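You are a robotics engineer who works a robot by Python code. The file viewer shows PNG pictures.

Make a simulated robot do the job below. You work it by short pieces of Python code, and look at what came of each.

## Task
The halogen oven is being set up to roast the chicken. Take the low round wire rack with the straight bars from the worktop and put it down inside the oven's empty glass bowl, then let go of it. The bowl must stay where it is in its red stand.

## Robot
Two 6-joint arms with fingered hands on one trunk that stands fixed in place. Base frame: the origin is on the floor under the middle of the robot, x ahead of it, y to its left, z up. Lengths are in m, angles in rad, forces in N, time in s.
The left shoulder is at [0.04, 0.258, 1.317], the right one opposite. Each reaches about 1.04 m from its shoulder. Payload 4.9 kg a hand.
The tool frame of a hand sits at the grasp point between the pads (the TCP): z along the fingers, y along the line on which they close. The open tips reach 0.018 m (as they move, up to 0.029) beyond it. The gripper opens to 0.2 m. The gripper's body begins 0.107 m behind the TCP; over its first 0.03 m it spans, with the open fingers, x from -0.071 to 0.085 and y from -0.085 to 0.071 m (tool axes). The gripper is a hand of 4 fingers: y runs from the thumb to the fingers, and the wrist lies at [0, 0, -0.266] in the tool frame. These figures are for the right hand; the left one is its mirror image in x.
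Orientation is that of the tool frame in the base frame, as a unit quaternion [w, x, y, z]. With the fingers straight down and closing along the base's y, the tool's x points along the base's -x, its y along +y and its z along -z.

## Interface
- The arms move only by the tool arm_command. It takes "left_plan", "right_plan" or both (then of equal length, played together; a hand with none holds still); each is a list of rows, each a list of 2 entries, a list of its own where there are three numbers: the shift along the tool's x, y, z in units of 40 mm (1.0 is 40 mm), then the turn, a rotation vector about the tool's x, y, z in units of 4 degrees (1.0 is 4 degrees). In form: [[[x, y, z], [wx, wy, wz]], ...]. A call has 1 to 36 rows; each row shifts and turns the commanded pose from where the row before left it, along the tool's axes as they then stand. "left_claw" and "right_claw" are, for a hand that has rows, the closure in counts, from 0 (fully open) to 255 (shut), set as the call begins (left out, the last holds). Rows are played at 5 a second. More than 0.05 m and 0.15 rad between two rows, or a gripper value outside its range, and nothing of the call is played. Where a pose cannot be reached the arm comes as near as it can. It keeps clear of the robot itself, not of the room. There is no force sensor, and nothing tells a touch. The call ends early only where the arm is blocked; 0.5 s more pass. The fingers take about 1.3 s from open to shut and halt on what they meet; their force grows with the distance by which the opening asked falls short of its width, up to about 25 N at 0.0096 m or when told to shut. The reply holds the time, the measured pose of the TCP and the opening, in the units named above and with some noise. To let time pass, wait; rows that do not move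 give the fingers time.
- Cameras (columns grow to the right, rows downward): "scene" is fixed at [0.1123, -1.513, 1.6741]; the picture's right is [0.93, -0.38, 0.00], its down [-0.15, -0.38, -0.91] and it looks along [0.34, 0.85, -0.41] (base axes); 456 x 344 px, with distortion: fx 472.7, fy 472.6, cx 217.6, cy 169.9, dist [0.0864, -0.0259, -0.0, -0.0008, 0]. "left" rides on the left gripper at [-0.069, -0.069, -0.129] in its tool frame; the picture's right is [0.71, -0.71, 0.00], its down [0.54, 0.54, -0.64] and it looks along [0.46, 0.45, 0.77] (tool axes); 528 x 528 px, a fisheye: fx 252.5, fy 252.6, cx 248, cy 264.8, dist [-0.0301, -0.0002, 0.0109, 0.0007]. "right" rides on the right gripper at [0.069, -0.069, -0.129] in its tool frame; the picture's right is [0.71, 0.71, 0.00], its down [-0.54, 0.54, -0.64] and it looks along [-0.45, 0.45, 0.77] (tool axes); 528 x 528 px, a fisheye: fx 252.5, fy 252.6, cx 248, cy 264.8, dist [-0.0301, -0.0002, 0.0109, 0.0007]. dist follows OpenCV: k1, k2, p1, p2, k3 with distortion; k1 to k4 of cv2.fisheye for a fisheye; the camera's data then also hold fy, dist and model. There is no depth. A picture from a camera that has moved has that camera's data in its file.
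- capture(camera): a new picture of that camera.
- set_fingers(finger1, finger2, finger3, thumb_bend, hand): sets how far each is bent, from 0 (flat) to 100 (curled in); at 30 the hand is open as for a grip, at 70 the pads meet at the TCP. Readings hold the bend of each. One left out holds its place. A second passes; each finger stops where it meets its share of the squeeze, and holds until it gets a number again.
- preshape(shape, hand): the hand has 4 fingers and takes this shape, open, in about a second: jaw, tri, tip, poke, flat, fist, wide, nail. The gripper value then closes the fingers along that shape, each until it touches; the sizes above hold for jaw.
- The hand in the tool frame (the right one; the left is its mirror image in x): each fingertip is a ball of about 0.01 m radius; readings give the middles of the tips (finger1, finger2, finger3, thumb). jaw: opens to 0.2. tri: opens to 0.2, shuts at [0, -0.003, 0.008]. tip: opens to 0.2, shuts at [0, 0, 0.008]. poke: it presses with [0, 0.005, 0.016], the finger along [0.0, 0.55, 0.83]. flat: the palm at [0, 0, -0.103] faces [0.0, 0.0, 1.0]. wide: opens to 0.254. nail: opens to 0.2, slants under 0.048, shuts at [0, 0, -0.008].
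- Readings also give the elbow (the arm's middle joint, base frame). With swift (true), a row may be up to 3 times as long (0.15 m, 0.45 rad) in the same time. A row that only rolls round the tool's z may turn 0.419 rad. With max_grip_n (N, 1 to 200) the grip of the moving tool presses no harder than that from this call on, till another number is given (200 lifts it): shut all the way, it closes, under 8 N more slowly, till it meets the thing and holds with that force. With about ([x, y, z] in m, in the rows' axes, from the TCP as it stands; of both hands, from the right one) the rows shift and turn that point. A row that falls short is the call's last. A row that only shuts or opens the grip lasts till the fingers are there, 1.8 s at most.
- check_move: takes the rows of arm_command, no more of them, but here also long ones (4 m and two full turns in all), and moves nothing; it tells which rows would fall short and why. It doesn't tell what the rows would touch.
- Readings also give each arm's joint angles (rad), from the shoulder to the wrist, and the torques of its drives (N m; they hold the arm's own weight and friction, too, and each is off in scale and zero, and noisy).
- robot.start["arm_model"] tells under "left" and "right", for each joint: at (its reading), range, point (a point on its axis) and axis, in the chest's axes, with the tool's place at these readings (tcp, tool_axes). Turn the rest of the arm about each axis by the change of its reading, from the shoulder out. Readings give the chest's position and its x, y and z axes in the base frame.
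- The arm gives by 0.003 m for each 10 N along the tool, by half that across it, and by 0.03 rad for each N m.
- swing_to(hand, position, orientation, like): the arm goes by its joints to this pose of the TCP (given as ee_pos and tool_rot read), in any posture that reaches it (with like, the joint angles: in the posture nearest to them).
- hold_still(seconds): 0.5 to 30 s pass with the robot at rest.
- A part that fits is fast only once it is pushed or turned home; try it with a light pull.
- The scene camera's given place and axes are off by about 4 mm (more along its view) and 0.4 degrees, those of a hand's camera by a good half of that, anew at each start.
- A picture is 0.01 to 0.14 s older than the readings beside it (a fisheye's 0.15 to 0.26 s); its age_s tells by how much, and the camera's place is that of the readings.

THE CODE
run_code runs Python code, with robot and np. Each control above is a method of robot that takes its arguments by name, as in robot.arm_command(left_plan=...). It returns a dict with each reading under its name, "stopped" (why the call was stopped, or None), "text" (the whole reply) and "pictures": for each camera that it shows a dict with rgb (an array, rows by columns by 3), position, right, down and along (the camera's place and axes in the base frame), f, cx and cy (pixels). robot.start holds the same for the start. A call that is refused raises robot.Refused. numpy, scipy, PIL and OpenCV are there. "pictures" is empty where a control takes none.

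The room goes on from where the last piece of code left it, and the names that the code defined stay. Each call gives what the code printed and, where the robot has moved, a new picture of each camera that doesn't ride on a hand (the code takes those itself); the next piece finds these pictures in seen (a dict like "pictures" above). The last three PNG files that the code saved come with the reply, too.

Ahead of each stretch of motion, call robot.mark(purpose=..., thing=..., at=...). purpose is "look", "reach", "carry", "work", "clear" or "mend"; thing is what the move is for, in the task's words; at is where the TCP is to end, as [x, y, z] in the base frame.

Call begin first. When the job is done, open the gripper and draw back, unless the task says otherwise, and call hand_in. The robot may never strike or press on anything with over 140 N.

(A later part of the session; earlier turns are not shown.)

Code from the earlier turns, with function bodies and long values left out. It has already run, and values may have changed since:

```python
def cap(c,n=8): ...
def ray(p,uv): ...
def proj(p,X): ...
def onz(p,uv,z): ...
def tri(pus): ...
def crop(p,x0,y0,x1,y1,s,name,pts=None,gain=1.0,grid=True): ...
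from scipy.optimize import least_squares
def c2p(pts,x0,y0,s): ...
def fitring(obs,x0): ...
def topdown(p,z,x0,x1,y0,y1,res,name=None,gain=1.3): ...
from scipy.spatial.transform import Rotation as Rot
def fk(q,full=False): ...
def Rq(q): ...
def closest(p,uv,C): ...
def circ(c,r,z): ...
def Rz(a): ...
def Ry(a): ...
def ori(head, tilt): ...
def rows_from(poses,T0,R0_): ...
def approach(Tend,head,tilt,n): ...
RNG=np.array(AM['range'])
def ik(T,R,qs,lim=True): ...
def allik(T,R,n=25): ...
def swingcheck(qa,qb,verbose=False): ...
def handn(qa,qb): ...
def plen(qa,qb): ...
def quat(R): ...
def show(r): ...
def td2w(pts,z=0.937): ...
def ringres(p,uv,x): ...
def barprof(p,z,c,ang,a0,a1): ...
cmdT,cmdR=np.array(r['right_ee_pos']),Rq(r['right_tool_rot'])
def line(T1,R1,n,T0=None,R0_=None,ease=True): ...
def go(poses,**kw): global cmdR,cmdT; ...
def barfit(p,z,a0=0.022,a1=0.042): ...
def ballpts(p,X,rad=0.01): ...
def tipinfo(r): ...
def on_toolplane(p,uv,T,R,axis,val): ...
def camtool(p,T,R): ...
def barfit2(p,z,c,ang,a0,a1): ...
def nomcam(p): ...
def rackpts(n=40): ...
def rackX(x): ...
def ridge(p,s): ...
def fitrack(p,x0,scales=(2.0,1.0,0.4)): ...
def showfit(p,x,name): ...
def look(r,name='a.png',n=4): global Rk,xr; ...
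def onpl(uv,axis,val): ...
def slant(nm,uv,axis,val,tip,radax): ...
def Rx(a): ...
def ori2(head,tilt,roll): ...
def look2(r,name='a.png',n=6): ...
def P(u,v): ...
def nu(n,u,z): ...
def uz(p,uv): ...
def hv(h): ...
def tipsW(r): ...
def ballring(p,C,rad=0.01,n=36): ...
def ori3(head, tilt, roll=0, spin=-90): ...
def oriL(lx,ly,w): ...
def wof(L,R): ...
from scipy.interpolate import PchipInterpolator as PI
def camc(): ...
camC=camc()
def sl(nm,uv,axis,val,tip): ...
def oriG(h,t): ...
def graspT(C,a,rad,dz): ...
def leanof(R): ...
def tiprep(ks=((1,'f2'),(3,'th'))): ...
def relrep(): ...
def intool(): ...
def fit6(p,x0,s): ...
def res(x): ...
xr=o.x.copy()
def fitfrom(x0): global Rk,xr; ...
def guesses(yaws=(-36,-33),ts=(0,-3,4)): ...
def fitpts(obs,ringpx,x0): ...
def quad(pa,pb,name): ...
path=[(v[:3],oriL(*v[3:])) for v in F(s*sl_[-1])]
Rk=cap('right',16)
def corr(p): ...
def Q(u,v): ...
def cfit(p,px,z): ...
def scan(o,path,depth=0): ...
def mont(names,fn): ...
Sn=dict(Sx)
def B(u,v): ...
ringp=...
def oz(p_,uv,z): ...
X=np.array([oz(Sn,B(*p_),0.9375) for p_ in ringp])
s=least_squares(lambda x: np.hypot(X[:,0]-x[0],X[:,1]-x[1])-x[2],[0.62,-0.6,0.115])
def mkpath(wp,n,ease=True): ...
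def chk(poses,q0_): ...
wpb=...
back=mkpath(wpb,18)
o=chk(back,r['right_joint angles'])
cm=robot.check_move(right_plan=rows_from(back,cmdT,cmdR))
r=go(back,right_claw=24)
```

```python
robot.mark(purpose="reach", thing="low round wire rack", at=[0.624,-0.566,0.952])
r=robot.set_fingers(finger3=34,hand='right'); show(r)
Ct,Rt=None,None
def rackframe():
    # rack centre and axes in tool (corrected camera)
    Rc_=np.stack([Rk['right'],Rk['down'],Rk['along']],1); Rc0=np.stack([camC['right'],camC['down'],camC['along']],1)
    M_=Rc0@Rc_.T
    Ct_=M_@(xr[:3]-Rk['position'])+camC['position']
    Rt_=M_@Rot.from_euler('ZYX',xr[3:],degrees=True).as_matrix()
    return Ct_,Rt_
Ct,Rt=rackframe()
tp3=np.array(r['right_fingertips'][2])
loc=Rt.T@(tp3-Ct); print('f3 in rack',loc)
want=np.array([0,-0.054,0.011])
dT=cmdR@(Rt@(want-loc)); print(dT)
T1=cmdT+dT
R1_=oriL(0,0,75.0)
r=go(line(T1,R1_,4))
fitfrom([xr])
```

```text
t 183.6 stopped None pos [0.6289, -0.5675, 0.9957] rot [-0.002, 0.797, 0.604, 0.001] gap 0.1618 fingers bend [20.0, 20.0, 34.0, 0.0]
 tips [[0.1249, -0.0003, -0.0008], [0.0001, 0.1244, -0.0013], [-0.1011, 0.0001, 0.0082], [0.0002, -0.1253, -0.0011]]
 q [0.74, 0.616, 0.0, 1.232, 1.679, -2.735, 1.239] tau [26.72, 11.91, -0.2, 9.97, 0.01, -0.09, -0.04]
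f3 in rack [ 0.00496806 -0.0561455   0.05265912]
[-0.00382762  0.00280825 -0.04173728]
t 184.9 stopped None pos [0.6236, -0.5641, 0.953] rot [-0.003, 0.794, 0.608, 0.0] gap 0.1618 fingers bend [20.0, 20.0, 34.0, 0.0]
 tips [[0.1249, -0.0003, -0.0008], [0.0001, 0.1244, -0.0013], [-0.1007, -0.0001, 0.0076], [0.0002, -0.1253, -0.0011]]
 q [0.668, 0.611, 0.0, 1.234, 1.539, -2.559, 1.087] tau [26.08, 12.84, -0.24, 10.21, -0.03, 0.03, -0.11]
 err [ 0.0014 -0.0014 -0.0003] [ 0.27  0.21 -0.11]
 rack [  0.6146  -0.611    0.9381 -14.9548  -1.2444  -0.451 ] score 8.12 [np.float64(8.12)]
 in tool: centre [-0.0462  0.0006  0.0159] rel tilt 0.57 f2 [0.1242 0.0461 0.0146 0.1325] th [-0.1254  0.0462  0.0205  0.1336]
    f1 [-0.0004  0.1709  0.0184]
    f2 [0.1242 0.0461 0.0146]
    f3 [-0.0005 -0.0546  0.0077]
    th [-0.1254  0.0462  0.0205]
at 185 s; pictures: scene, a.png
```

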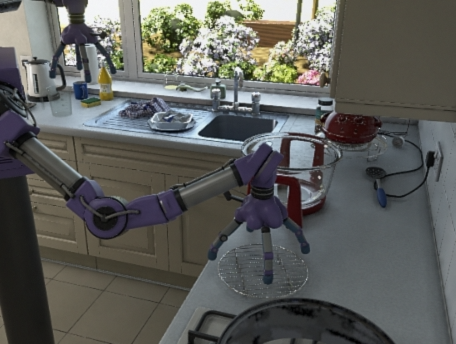

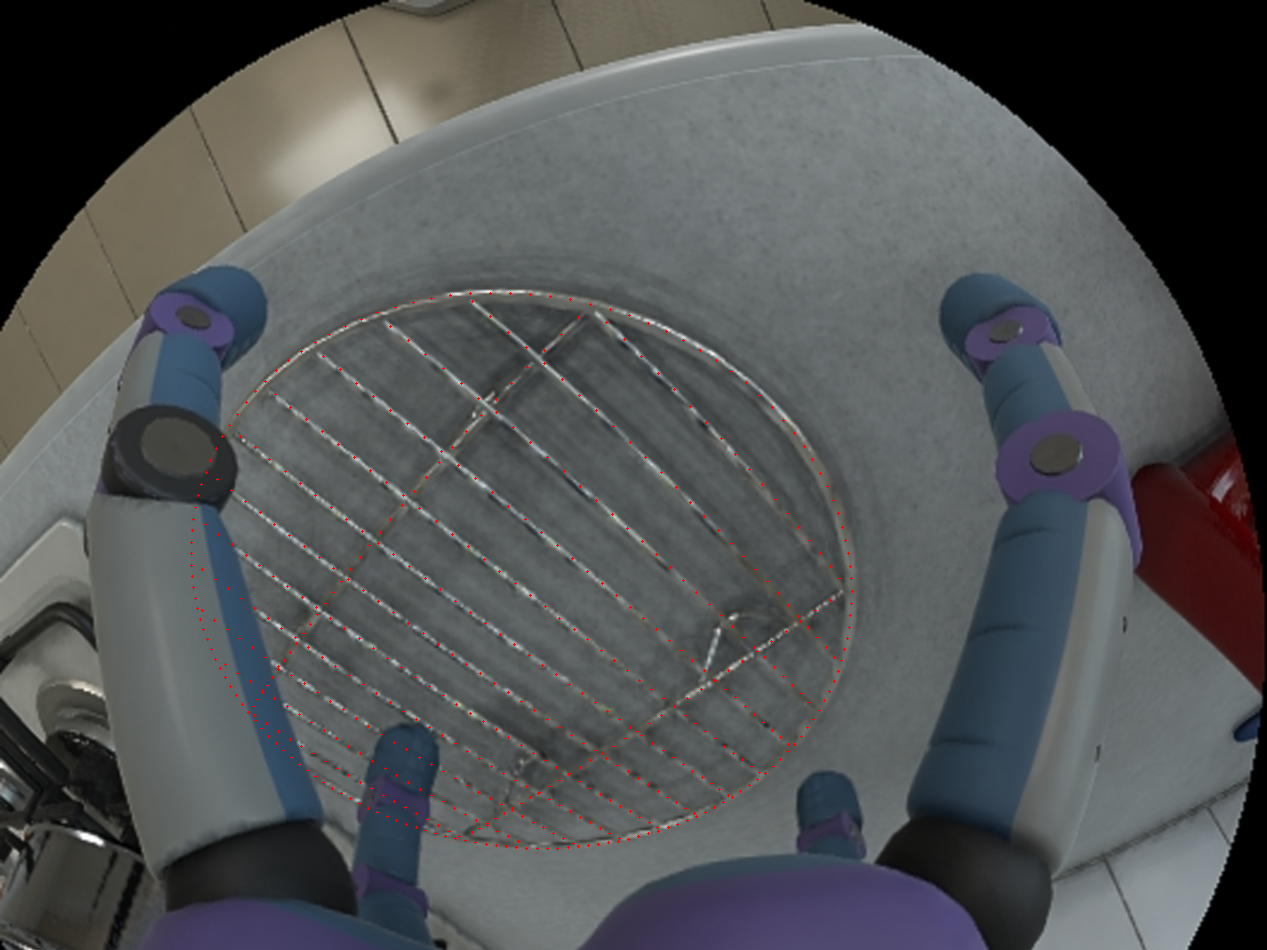

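```python
r_base=r
tau0=np.array(r['right_joint torques'])
ff=fk(np.array(r['right_joint angles']),True); print([type(a) for a in ff],[np.shape(a) for a in ff])
def jac_at(q,ptool):
    q=np.array(q,float); T_,R__=fk(q)[:2]; p0=T_+R__@ptool; J=np.zeros((3,7))
    for i in range(7):
        dq=q.copy(); dq[i]+=1e-5; T2_,R2_=fk(dq)[:2]; J[:,i]=(T2_+R2_@ptool-p0)/1e-5
    return J
def force(r,tau0,k=2):
    J=jac_at(r['right_joint angles'],np.array(r['right_fingertips'][k]))
    dt=np.array(r['right_joint torques'])-tau0
    sg=np.array([1.0,0.8,9,0.5,0.1,0.1,0.1])
    F_=np.linalg.lstsq(J.T/sg[:,None],dt/sg,rcond=None)[0]
    print(' dtau',np.round(dt,2),'F on world',np.round(F_,1),'along w',round(F_@np.r_[hv(75)[:2],0],1))
    return F_
robot.mark(purpose="reach", thing="low round wire rack", at=list(np.round(cmdT+[0,0,-0.01],3)))
r=go(line(cmdT+[0,0,-0.010],cmdR,3))
force(r,tau0)
print(tipsW(r))
fitfrom([xr])
```

```text
[<class 'numpy.ndarray'>, <class 'numpy.ndarray'>, <class 'numpy.ndarray'>] [(3,), (3, 3), (7, 3)]
t 185.9 stopped None pos [0.6246, -0.5652, 0.9481] rot [0.006, 0.794, 0.608, -0.009] gap 0.1618 fingers bend [20.0, 20.0, 34.0, 19.0]
 tips [[0.1249, -0.0003, -0.0008], [0.0001, 0.1244, -0.0013], [-0.101, -0.0005, 0.0089], [0.0002, -0.1253, -0.0011]]
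 q [0.665, 0.597, 0.0, 1.232, 1.489, -2.539, 1.07] tau [20.81, 11.22, 0.07, 6.99, 0.0, -0.13, -0.06]
 err [ 0.0024 -0.0025  0.0048] [-1.17  0.4  -0.11]
 dtau [-5.27 -1.62  0.31 -3.22  0.03 -0.16  0.05] F on world [-1.7 -2.6 -7.8] along w -3.0
[[ 0.65687371 -0.4445536   0.94620448]
 [ 0.74473123 -0.59751547  0.94922143]
 [ 0.59772733 -0.66273562  0.9413827 ]
 [ 0.50369489 -0.53231117  0.94937281]]
 rack [  0.6138  -0.6092   0.9375 -14.9482  -1.3712  -0.8471] score 8.02 [np.float64(8.02)]
 in tool: centre [-0.0461 -0.0007  0.0117] rel tilt -0.29 f2 [0.1255 0.0458 0.0097 0.1337] th [-0.1241  0.0468  0.0156  0.1326]
    f1 [0.0013 0.171  0.0116]
    f2 [0.1255 0.0458 0.0097]
    f3 [ 0.0001 -0.0549  0.0031]
    th [-0.1241  0.0468  0.0156]
at 186 s; pictures: scene, a.png
```

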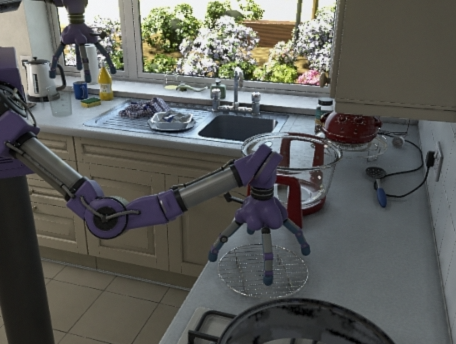

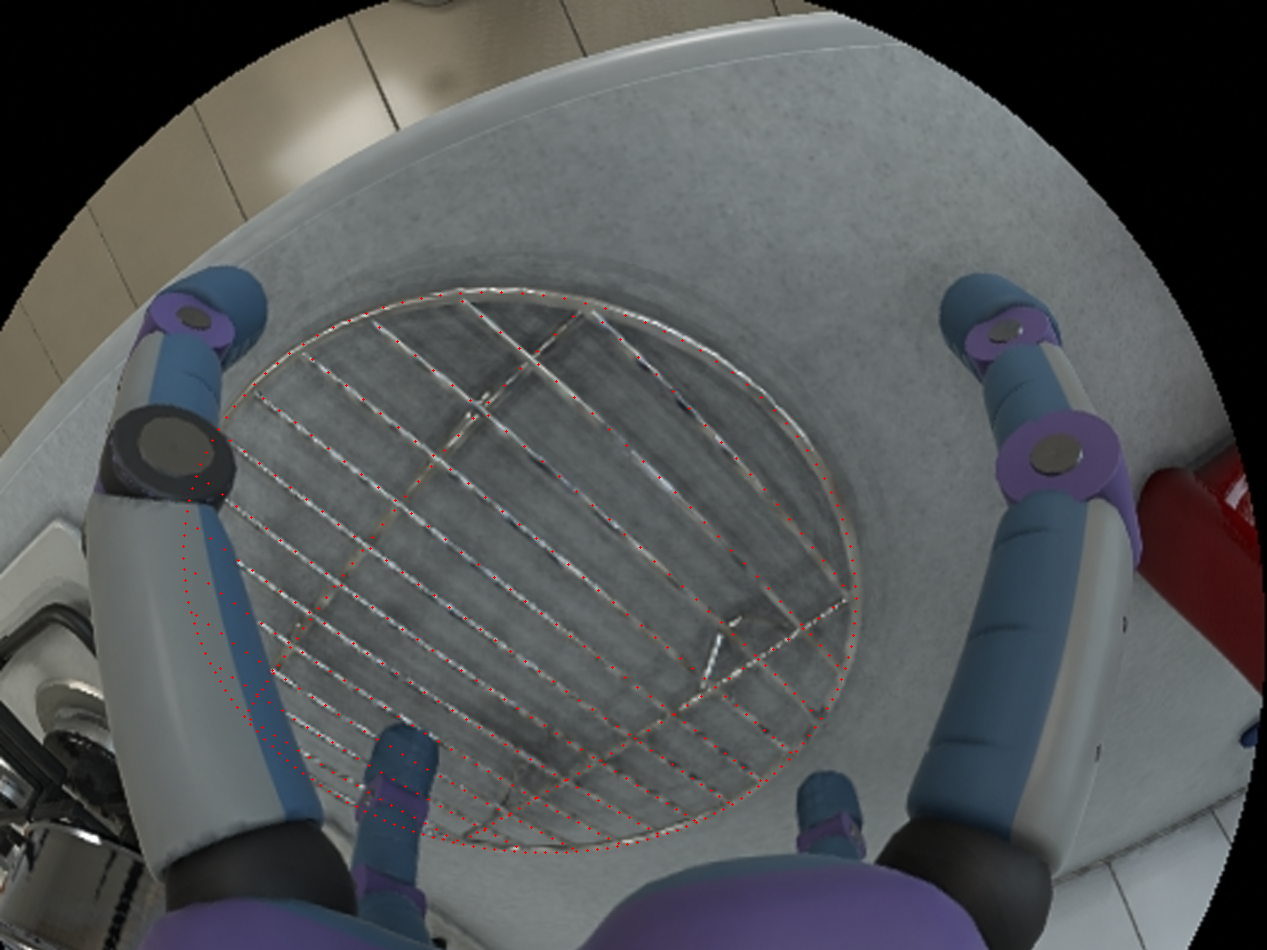

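```python
def leanw(a,w): 
    h=hv(w); return oriL(a*h[0],a*h[1],w)
r=go(line(cmdT+[0,0,-0.008],leanw(1.5,75),3))
force(r,tau0)
print(tipsW(r))
fitfrom([xr])
```

```text
t 186.9 stopped None pos [0.6249, -0.5652, 0.9439] rot [0.011, 0.795, 0.606, -0.008] gap 0.1621 fingers bend [20.0, 20.0, 33.0, 0.0]
 tips [[0.1249, -0.0003, -0.0008], [0.0001, 0.1244, -0.0013], [-0.1025, 0.0003, 0.0065], [0.0002, -0.1253, -0.0011]]
 q [0.658, 0.599, 0.0, 1.234, 1.468, -2.515, 1.056] tau [16.38, 9.51, -0.13, 4.35, 0.44, 0.24, -0.06]
 err [ 0.0027 -0.0025  0.0086] [-3.01  0.35 -0.37]
 dtau [-9.7  -3.33  0.11 -5.86  0.47  0.21  0.05] F on world [ -2.   -3.9 -15.1] along w -4.2
[[ 0.65770784 -0.44470792  0.94144167]
 [ 0.74487843 -0.59801916  0.94616702]
 [ 0.59803149 -0.66425582  0.94007656]
 [ 0.50413178 -0.53178799  0.94401725]]
 rack [  0.6176  -0.6091   0.9359 -14.0392  -1.8704   0.1523] score 1.91 [np.float64(1.91)]
 in tool: centre [-0.043   0.0021  0.0101] rel tilt -1.63 f2 [0.1236 0.0404 0.0069 0.13  ] th [-0.126   0.0465  0.0134  0.1343]
    f1 [0.0018 0.1681 0.0062]
    f2 [0.1236 0.0404 0.0069]
    f3 [-0.003  -0.0594  0.0054]
    th [-0.126   0.0465  0.0134]
at 187 s; pictures: scene, a.png
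```

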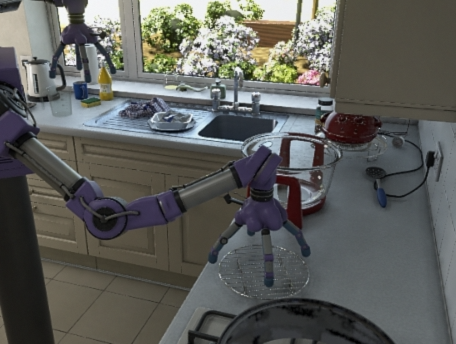

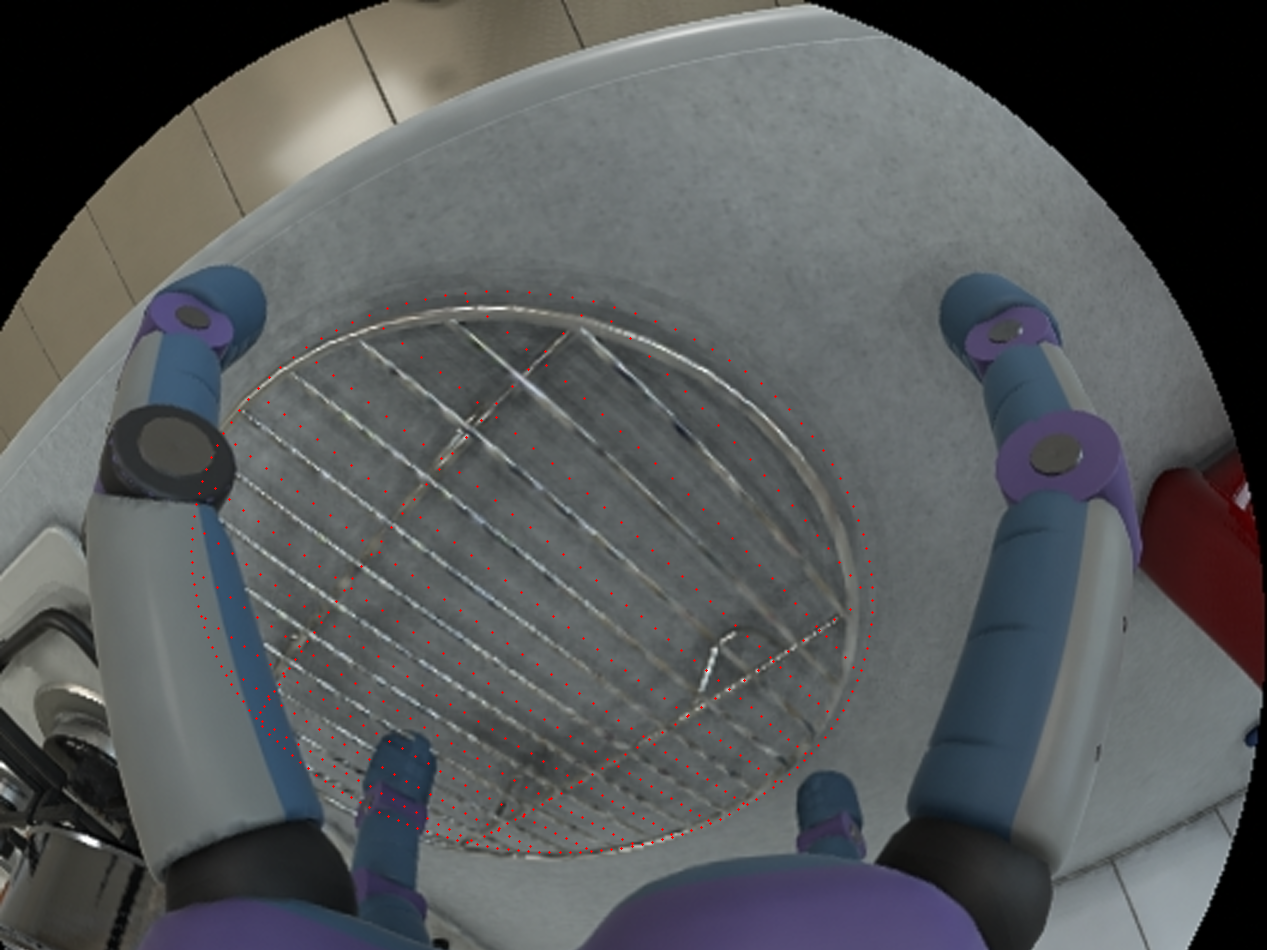

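```python
gs=[]
for roll in (0,2,4,6,8):
    for dy in (0,-0.002):
        a=np.radians(roll); h=np.array(hv(75)[:2])
        yy=dy-0.027*np.sin(a)
        gs.append([0.6138+yy*h[0],-0.6092+yy*h[1],0.9375+0.06*np.sin(a),-15,-1.3,-0.8+roll])
fitfrom(gs)
crop(Rk,120,270,240,370,9,'b.png')
Sx=cap('scene',8); crop(Sx,180,200,360,330,7,'c.png')
```

```text
rack [  0.6144  -0.6154   0.9381 -15.1721  -1.1912  -0.6923] score 7.41 [np.float64(1.88), np.float64(7.41), np.float64(7.41), np.float64(7.41), np.float64(7.41), np.float64(7.41), np.float64(7.41), np.float64(7.41), np.float64(3.84), np.float64(1.4)]
 in tool: centre [-0.0499  0.0006  0.0082] rel tilt -0.74 f2 [0.1241 0.0496 0.007  0.1336] th [-0.1256  0.0507  0.0105  0.1355]
    f1 [-0.0002  0.1749  0.0067]
    f2 [0.1241 0.0496 0.007 ]
    f3 [-0.0005 -0.0526  0.0024]
    th [-0.1256  0.0507  0.0105]
at 187 s; pictures: a.png, b.png, c.png
```

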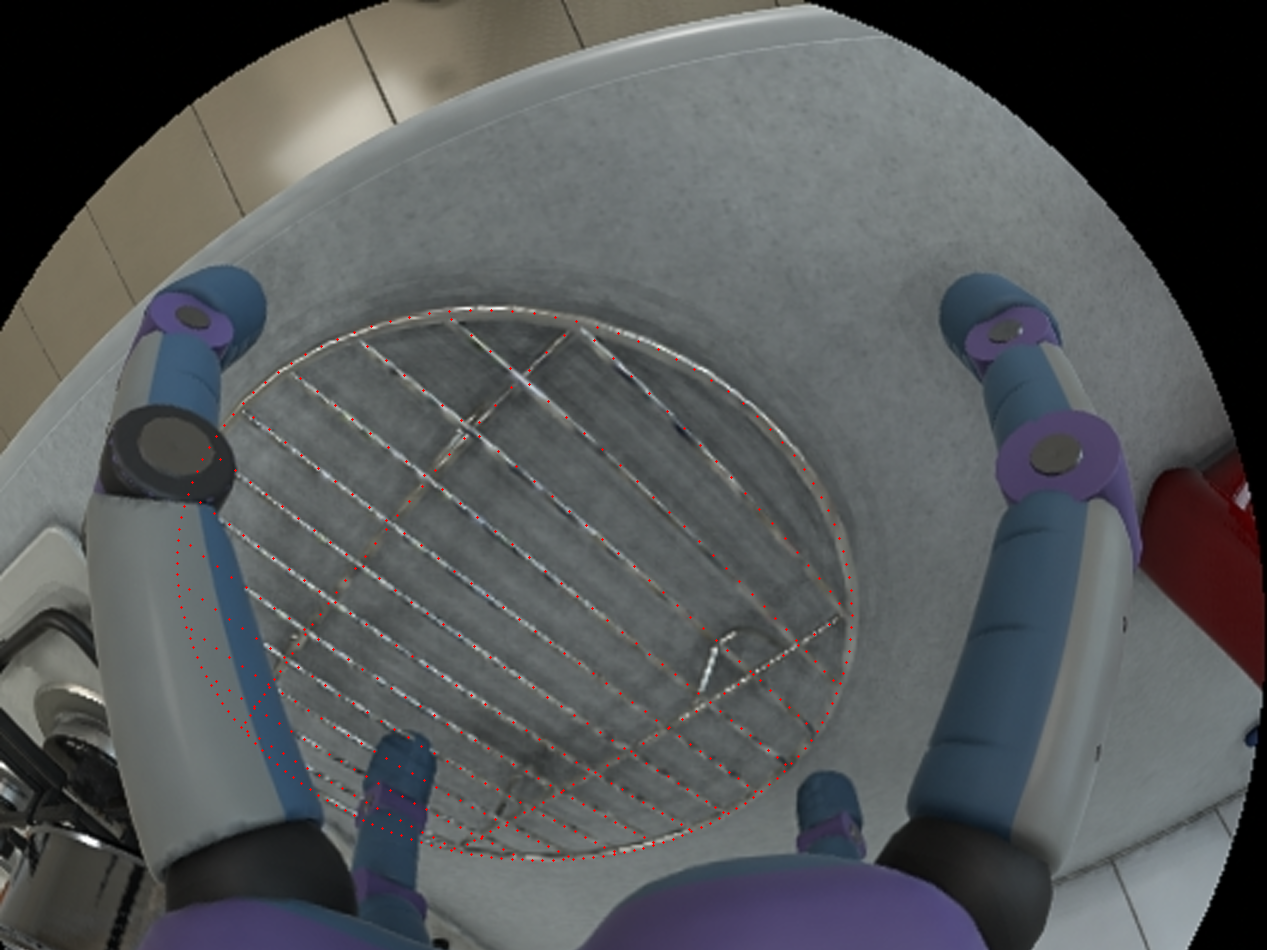

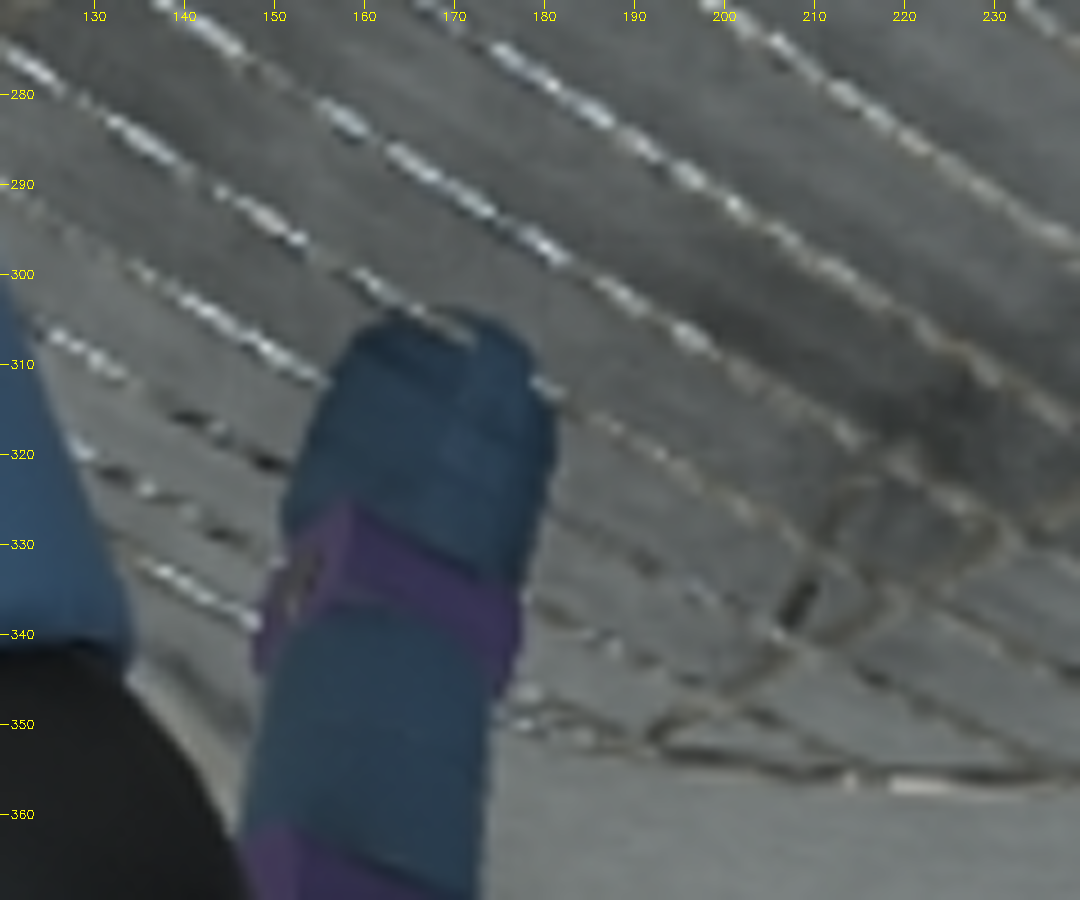

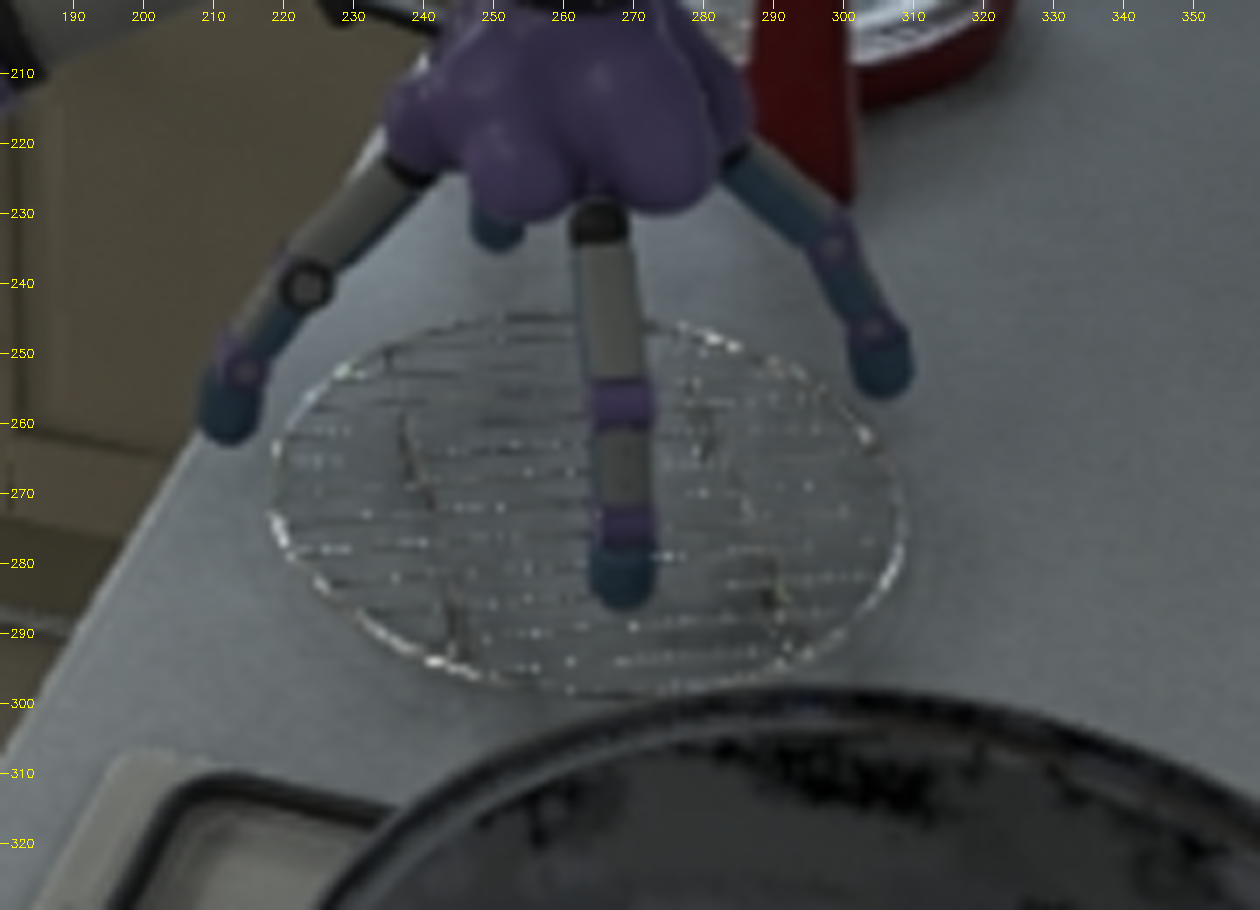

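```python
h75=np.r_[np.array(hv(75))[:2],0]
r=go(line(cmdT+[0,0,-0.007]+0.0015*h75,leanw(3.5,75),3))
force(r,tau0)
print(tipsW(r))
def refit(extra=()):
    gs=[]
    for dy in (0,-0.003,0.003):
        for roll in (0,3):
            a=np.radians(roll); yy=dy-0.027*np.sin(a)
            gs.append([xr[0]+yy*h75[0],xr[1]+yy*h75[1],xr[2]+0.06*np.sin(a),xr[3],xr[4],xr[5]+roll])
    fitfrom(gs+list(extra))
refit()
crop(Rk,120,270,240,370,9,'b.png')
```

```text
t 188.2 stopped None pos [0.6243, -0.5634, 0.9359] rot [-0.003, 0.794, 0.608, 0.008] gap 0.1621 fingers bend [20.0, 20.0, 32.0, 0.0]
 tips [[0.1249, -0.0003, -0.0008], [0.0001, 0.1244, -0.0013], [-0.1046, 0.0023, 0.0073], [0.0002, -0.1253, -0.0011]]
 q [0.644, 0.611, 0.0, 1.22, 1.484, -2.461, 1.018] tau [17.63, 11.38, -0.01, 4.93, 0.28, 0.09, -0.09]
 err [ 0.0017 -0.0022  0.0076] [-2.55  0.39 -0.12]
 dtau [-8.45 -1.46  0.23 -5.28  0.31  0.06  0.02] F on world [ -1.5  -3.6 -13.3] along w -3.8
[[ 0.65656106 -0.44276876  0.93874041]
 [ 0.74440819 -0.59576357  0.93781886]
 [ 0.5993202  -0.66486325  0.92690236]
 [ 0.50337944 -0.53054691  0.93638123]]
 rack [  0.613   -0.6155   0.9375 -15.1771  -1.3798   0.0859] score 6.85 [np.float64(6.85), np.float64(6.85), np.float64(6.85), np.float64(1.71), np.float64(6.85), np.float64(6.85)]
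 in tool: centre [-0.0524  0.001  -0.0042] rel tilt 0.92 f2 [ 0.1235  0.0523 -0.0044  0.1341] th [-1.262e-01  5.290e-02  1.000e-04  1.369e-01]
    f1 [-0.0009  0.1774 -0.0005]
    f2 [ 0.1235  0.0523 -0.0044]
    f3 [ 0.001  -0.052  -0.0124]
    th [-1.262e-01  5.290e-02  1.000e-04]
at 188 s; pictures: scene, a.png, b.png
```

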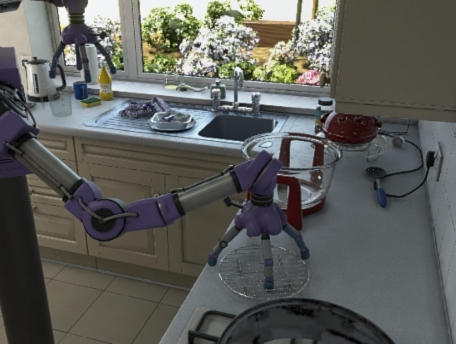

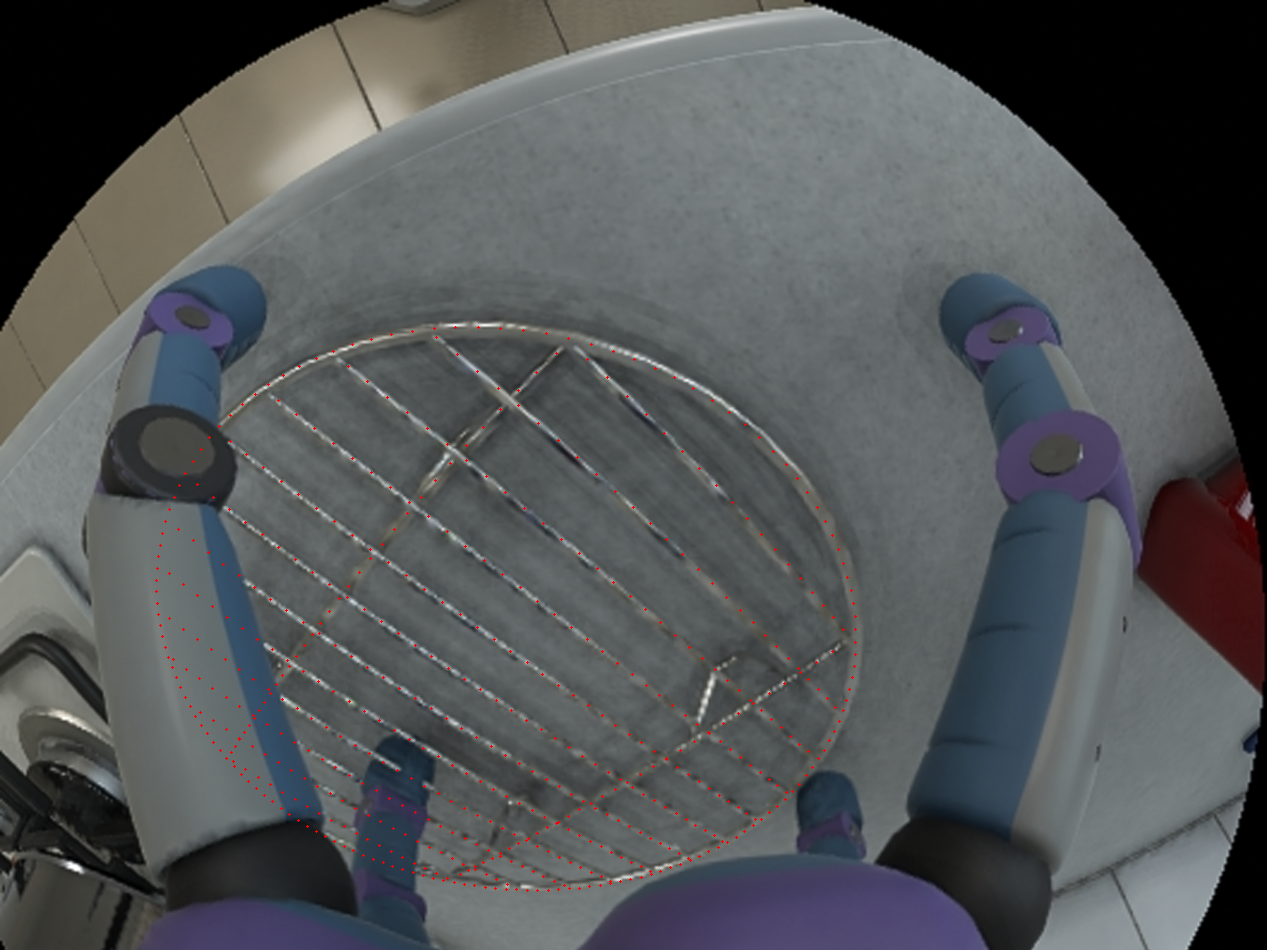

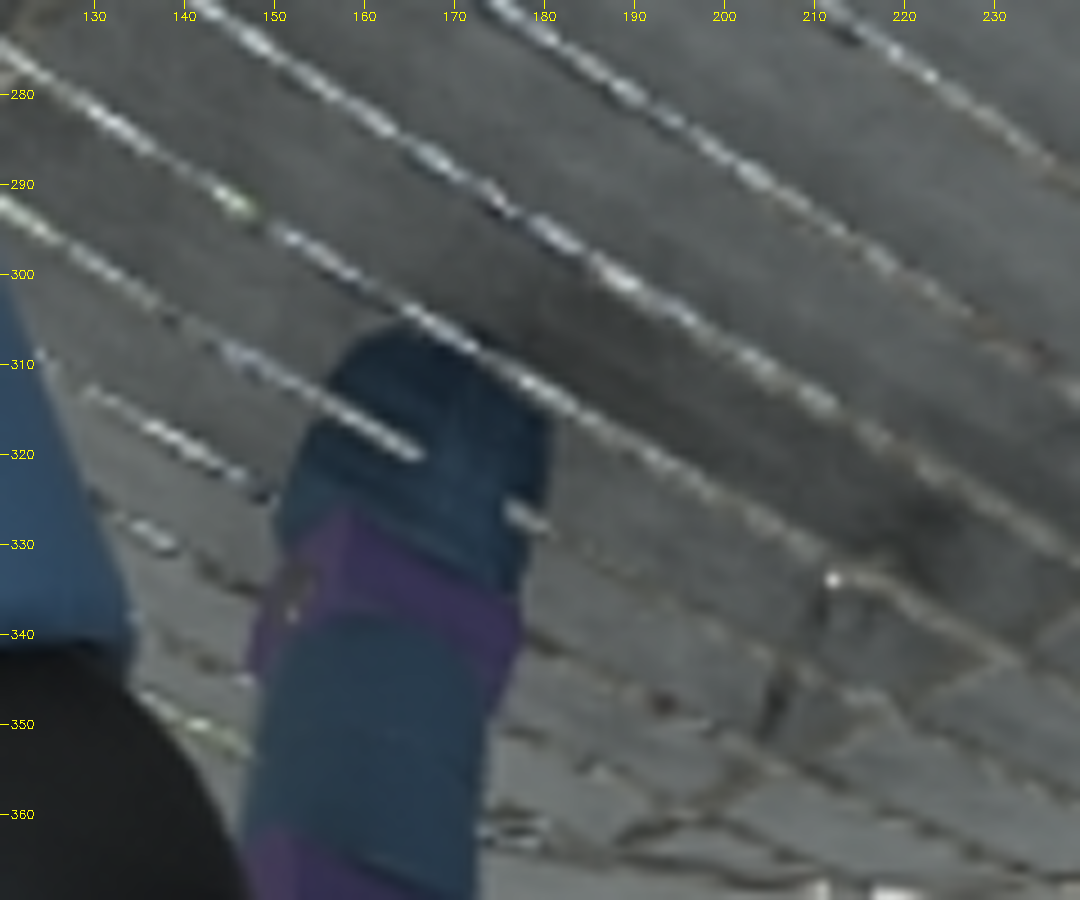

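```python
r=go(line(cmdT+[0,0,0.0078]-0.002*h75,leanw(1.0,75),2))
force(r,tau0)
print(tipsW(r))
refit()
```

```text
t 189.0 stopped None pos [0.6224, -0.5649, 0.9357] rot [-0.007, 0.794, 0.607, 0.006] gap 0.1621 fingers bend [20.0, 20.0, 32.0, 0.0]
 tips [[0.1249, -0.0003, -0.0008], [0.0001, 0.1244, -0.0013], [-0.1041, 0.0025, 0.0068], [0.0002, -0.1253, -0.0011]]
 q [0.646, 0.614, 0.0, 1.218, 1.499, -2.478, 1.026] tau [26.02, 13.3, -0.2, 9.86, 0.03, -0.07, -0.09]
 err [ 0.0004 -0.0017 -0.0004] [ 0.09  0.2  -0.2 ]
 dtau [-0.06  0.46  0.04 -0.35  0.06 -0.1   0.02] F on world [-0.5  0.  -0.3] along w -0.1
[[ 0.65486722 -0.44432932  0.93875478]
 [ 0.74247013 -0.59745063  0.93652439]
 [ 0.59751717 -0.66586872  0.92701313]
 [ 0.50153758 -0.53186811  0.93728407]]
 rack [  0.612   -0.6184   0.939  -15.262   -1.3391  -0.3107] score 6.9 [np.float64(1.68), np.float64(6.9), np.float64(6.9), np.float64(6.9), np.float64(1.68), np.float64(6.9)]
 in tool: centre [-0.0524  0.0016 -0.0041] rel tilt 1.27 f2 [ 0.1226  0.0528 -0.0049  0.1335] th [-0.1271  0.0523  0.0015  0.1374]
    f1 [-0.0024  0.1773  0.0006]
    f2 [ 0.1226  0.0528 -0.0049]
    f3 [ 0.0007 -0.0515 -0.0121]
    th [-0.1271  0.0523  0.0015]
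at 189 s; pictures: scene, a.png
```

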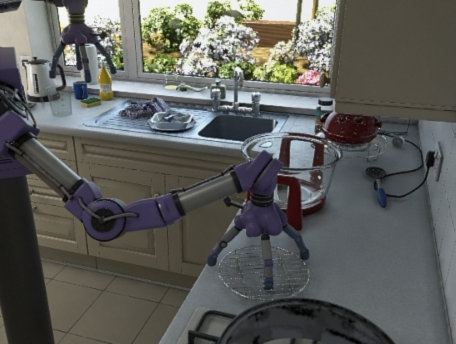

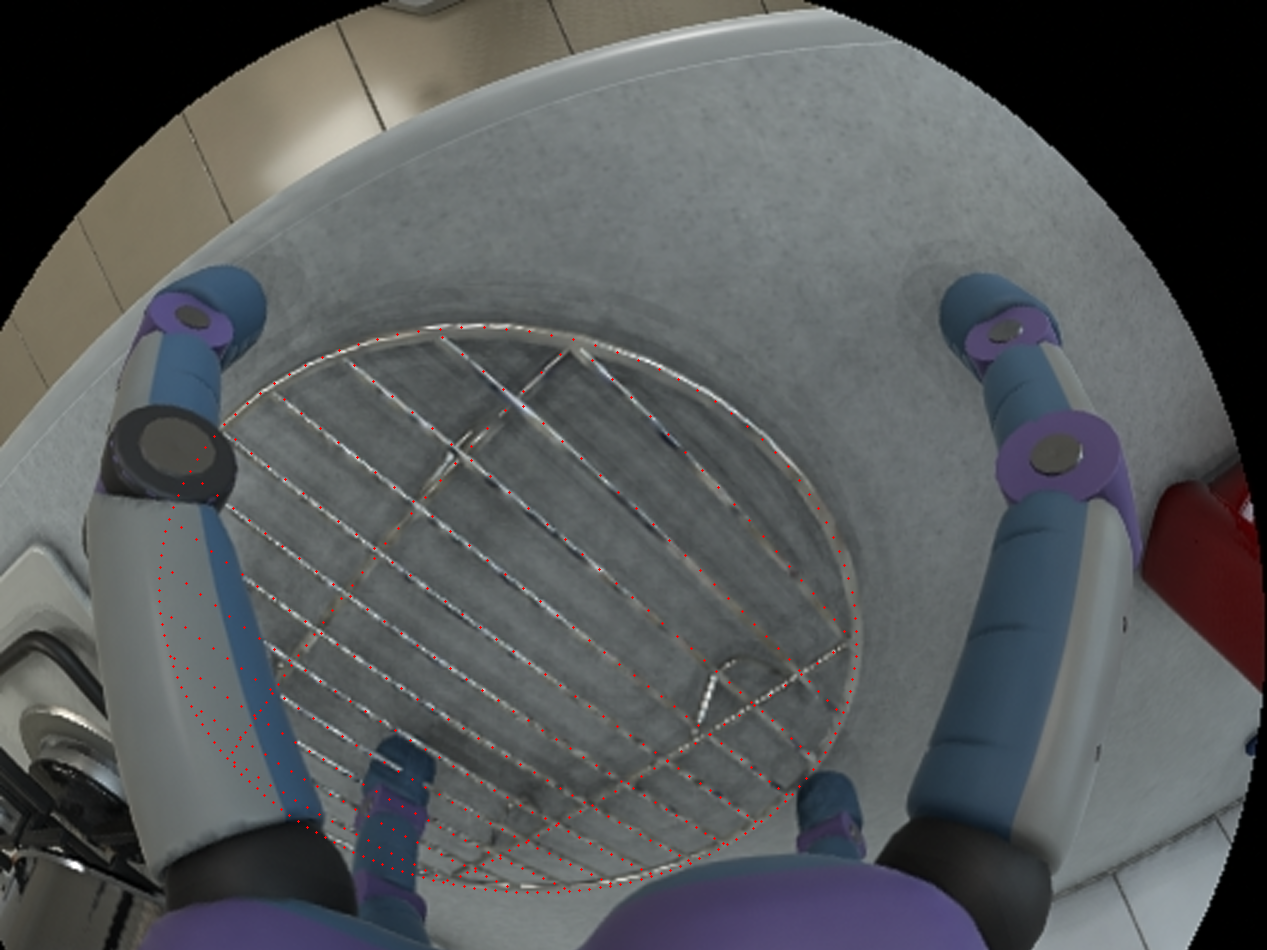

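```python
r=robot.set_fingers(finger1=47,finger2=26,thumb_bend=28,hand='right'); show(r)
force(r,tau0)
refit()
```

```text
t 190.2 stopped None pos [0.6226, -0.5647, 0.9359] rot [-0.007, 0.794, 0.608, 0.008] gap 0.1249 fingers bend [40.0, 26.0, 32.0, 31.0]
 tips [[0.0828, -0.0001, 0.0116], [0.0005, 0.1156, 0.0052], [-0.1054, 0.0026, 0.0065], [-0.0004, -0.1124, 0.0055]]
 q [0.648, 0.614, 0.0, 1.215, 1.504, -2.478, 1.028] tau [26.1, 13.02, -0.23, 10.02, 0.0, 0.0, -0.11]
 dtau [ 0.02  0.18  0.01 -0.19  0.03 -0.03  0.  ] F on world [-0.1 -0.  -0.2] along w -0.1
 rack [  0.6133  -0.6174   0.9394 -15.2444  -1.4925  -0.5741] score 6.48 [np.float64(6.48), np.float64(1.23), np.float64(6.48), np.float64(1.62), np.float64(6.48), np.float64(6.48)]
 in tool: centre [-0.0526  0.0013 -0.0034] rel tilt 1.88 f2 [ 0.114   0.0536 -0.0101  0.1259] th [-0.114   0.0522 -0.0038  0.1253]
    f1 [-0.002   0.1358 -0.0104]
    f2 [ 0.114   0.0536 -0.0101]
    f3 [ 0.0011 -0.0524 -0.0116]
    th [-0.114   0.0522 -0.0038]
at 190 s; pictures: scene, a.png
```

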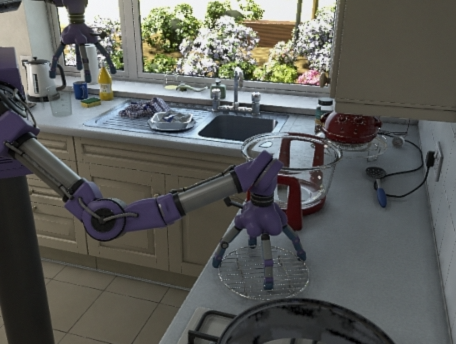

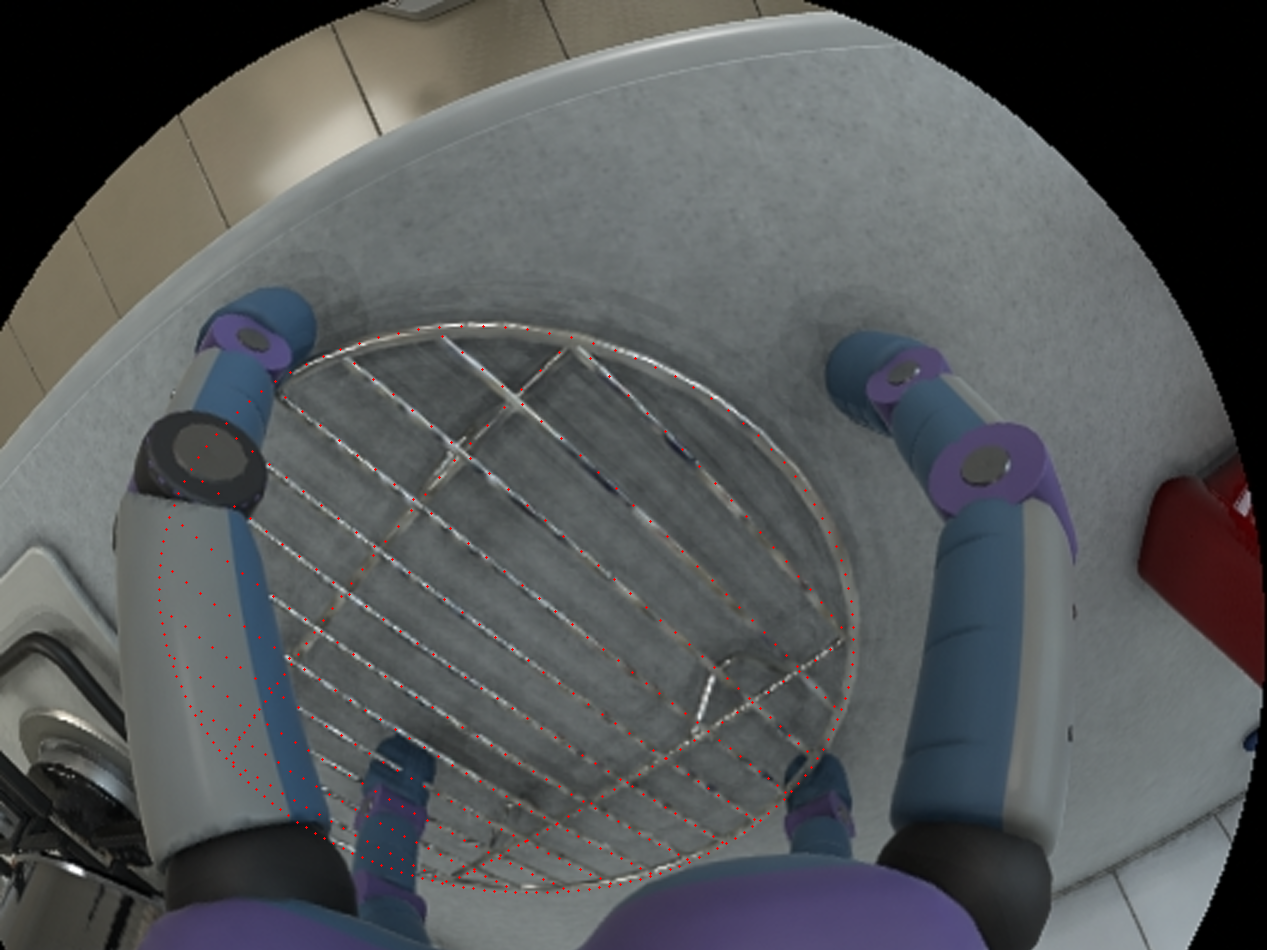

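```python
r=robot.hold_still(seconds=0.7); show(r)
force(r,tau0)
refit()
```

```text
t 190.9 stopped None pos [0.6228, -0.5646, 0.9362] rot [-0.009, 0.794, 0.608, 0.008] gap 0.1223 fingers bend [43.0, 26.0, 32.0, 30.0]
 tips [[0.0774, -0.0001, 0.0106], [0.0005, 0.1156, 0.0052], [-0.1055, 0.0022, 0.0067], [0.0001, -0.1135, 0.007]]
 q [0.649, 0.614, 0.0, 1.211, 1.506, -2.482, 1.028] tau [25.16, 12.16, -0.08, 9.8, -0.19, -0.22, -0.1]
 dtau [-0.92 -0.68  0.16 -0.41 -0.16 -0.25  0.01] F on world [-0.7 -0.8 -0.9] along w -1.0
 rack [  0.6138  -0.6176   0.9388 -15.5057  -1.2652  -0.7519] score 6.38 [np.float64(6.38), np.float64(6.38), np.float64(6.38), np.float64(1.65), np.float64(6.38), np.float64(6.38)]
 in tool: centre [-0.053   0.0015 -0.0031] rel tilt 2.15 f2 [ 0.1137  0.0541 -0.0093  0.1259] th [-0.1154  0.053  -0.005   0.127 ]
    f1 [-0.0023  0.1308 -0.0087]
    f2 [ 0.1137  0.0541 -0.0093]
    f3 [ 0.0005 -0.0521 -0.0118]
    th [-0.1154  0.053  -0.005 ]
at 191 s; pictures: scene, a.png
```

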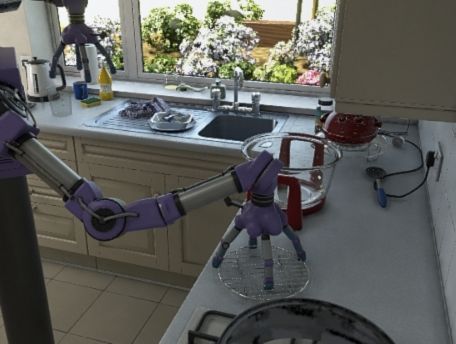

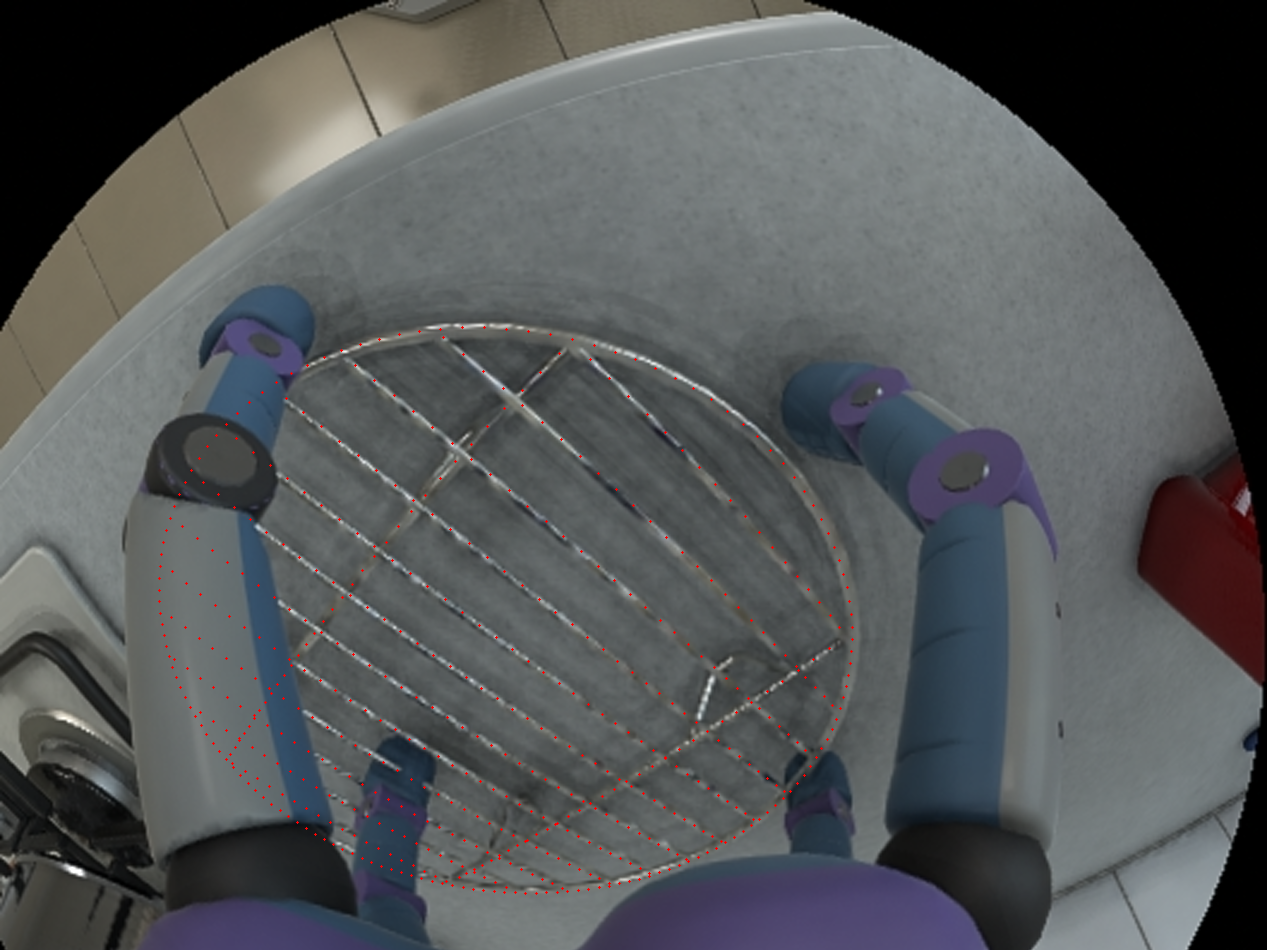

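```python
robot.mark(purpose="carry", thing="low round wire rack", at=[0.925,-0.249,1.03])
r=go(line(cmdT+[0,0,0.03],leanw(2.0,75),6))
force(r,tau0)
def follow(extra=()):
    # starting guess: the rack has kept its place in the hand
    global xr
    Rn=Rq(r['right_tool_rot']); Tn=np.array(r['right_ee_pos'])
    gs=[]
    for a in (0,3,-3,6,10):
        for dx in (0,-0.003,0.003):
            Rr_=Rt@Rot.from_euler('x',-a,degrees=True).as_matrix()
            Cc=Ct+Rt@np.array([0,-0.054,0])+Rr_@np.array([0,0.054+dx,0])
            gs.append(list(Tn+Rn@Cc)+list(Rot.from_matrix(Rn@Rr_).as_euler('ZYX',degrees=True)))
    fitfrom(gs+list(extra))
Ct,Rt=rackframe()
follow()
```

```text
t 192.5 stopped None pos [0.6232, -0.5658, 0.9663] rot [-0.011, 0.794, 0.607, 0.013] gap 0.1224 fingers bend [43.0, 26.0, 32.0, 30.0]
 tips [[0.0774, -0.0001, 0.0106], [0.0001, 0.1161, 0.0063], [-0.1055, 0.0022, 0.0067], [0.0005, -0.113, 0.0076]]
 q [0.681, 0.632, 0.0, 1.234, 1.609, -2.585, 1.117] tau [27.52, 12.55, 0.0, 10.57, 0.06, -0.11, -0.04]
 err [ 0.0012 -0.0026  0.0002] [-0.02  0.11 -0.2 ]
 dtau [ 1.44 -0.29  0.24  0.36  0.09 -0.14  0.07] F on world [-0.7  0.9  1.8] along w 0.7
 rack [  0.6139  -0.6169   0.9683 -14.5194  -2.8767  -0.4424] score 4.09 [np.float64(4.0), np.float64(4.09), np.float64(3.94), np.float64(4.0), np.float64(4.0), np.float64(1.15), np.float64(4.09), np.float64(1.51), np.float64(2.86), np.float64(4.0), np.float64(3.44), np.float64(1.02), np.float64(3.07), np.float64(3.44), np.float64(0.97)]
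 in tool: centre [-0.0519  0.0022 -0.004 ] rel tilt 2.34 f2 [ 0.1139  0.0512 -0.0141  0.1249] th [-0.1149  0.0541 -0.0033  0.127 ]
    f1 [-0.0013  0.1298 -0.0092]
    f2 [ 0.1139  0.0512 -0.0141]
    f3 [-0.0012 -0.0531 -0.0128]
    th [-0.1149  0.0541 -0.0033]
at 192 s; pictures: scene, a.png
```

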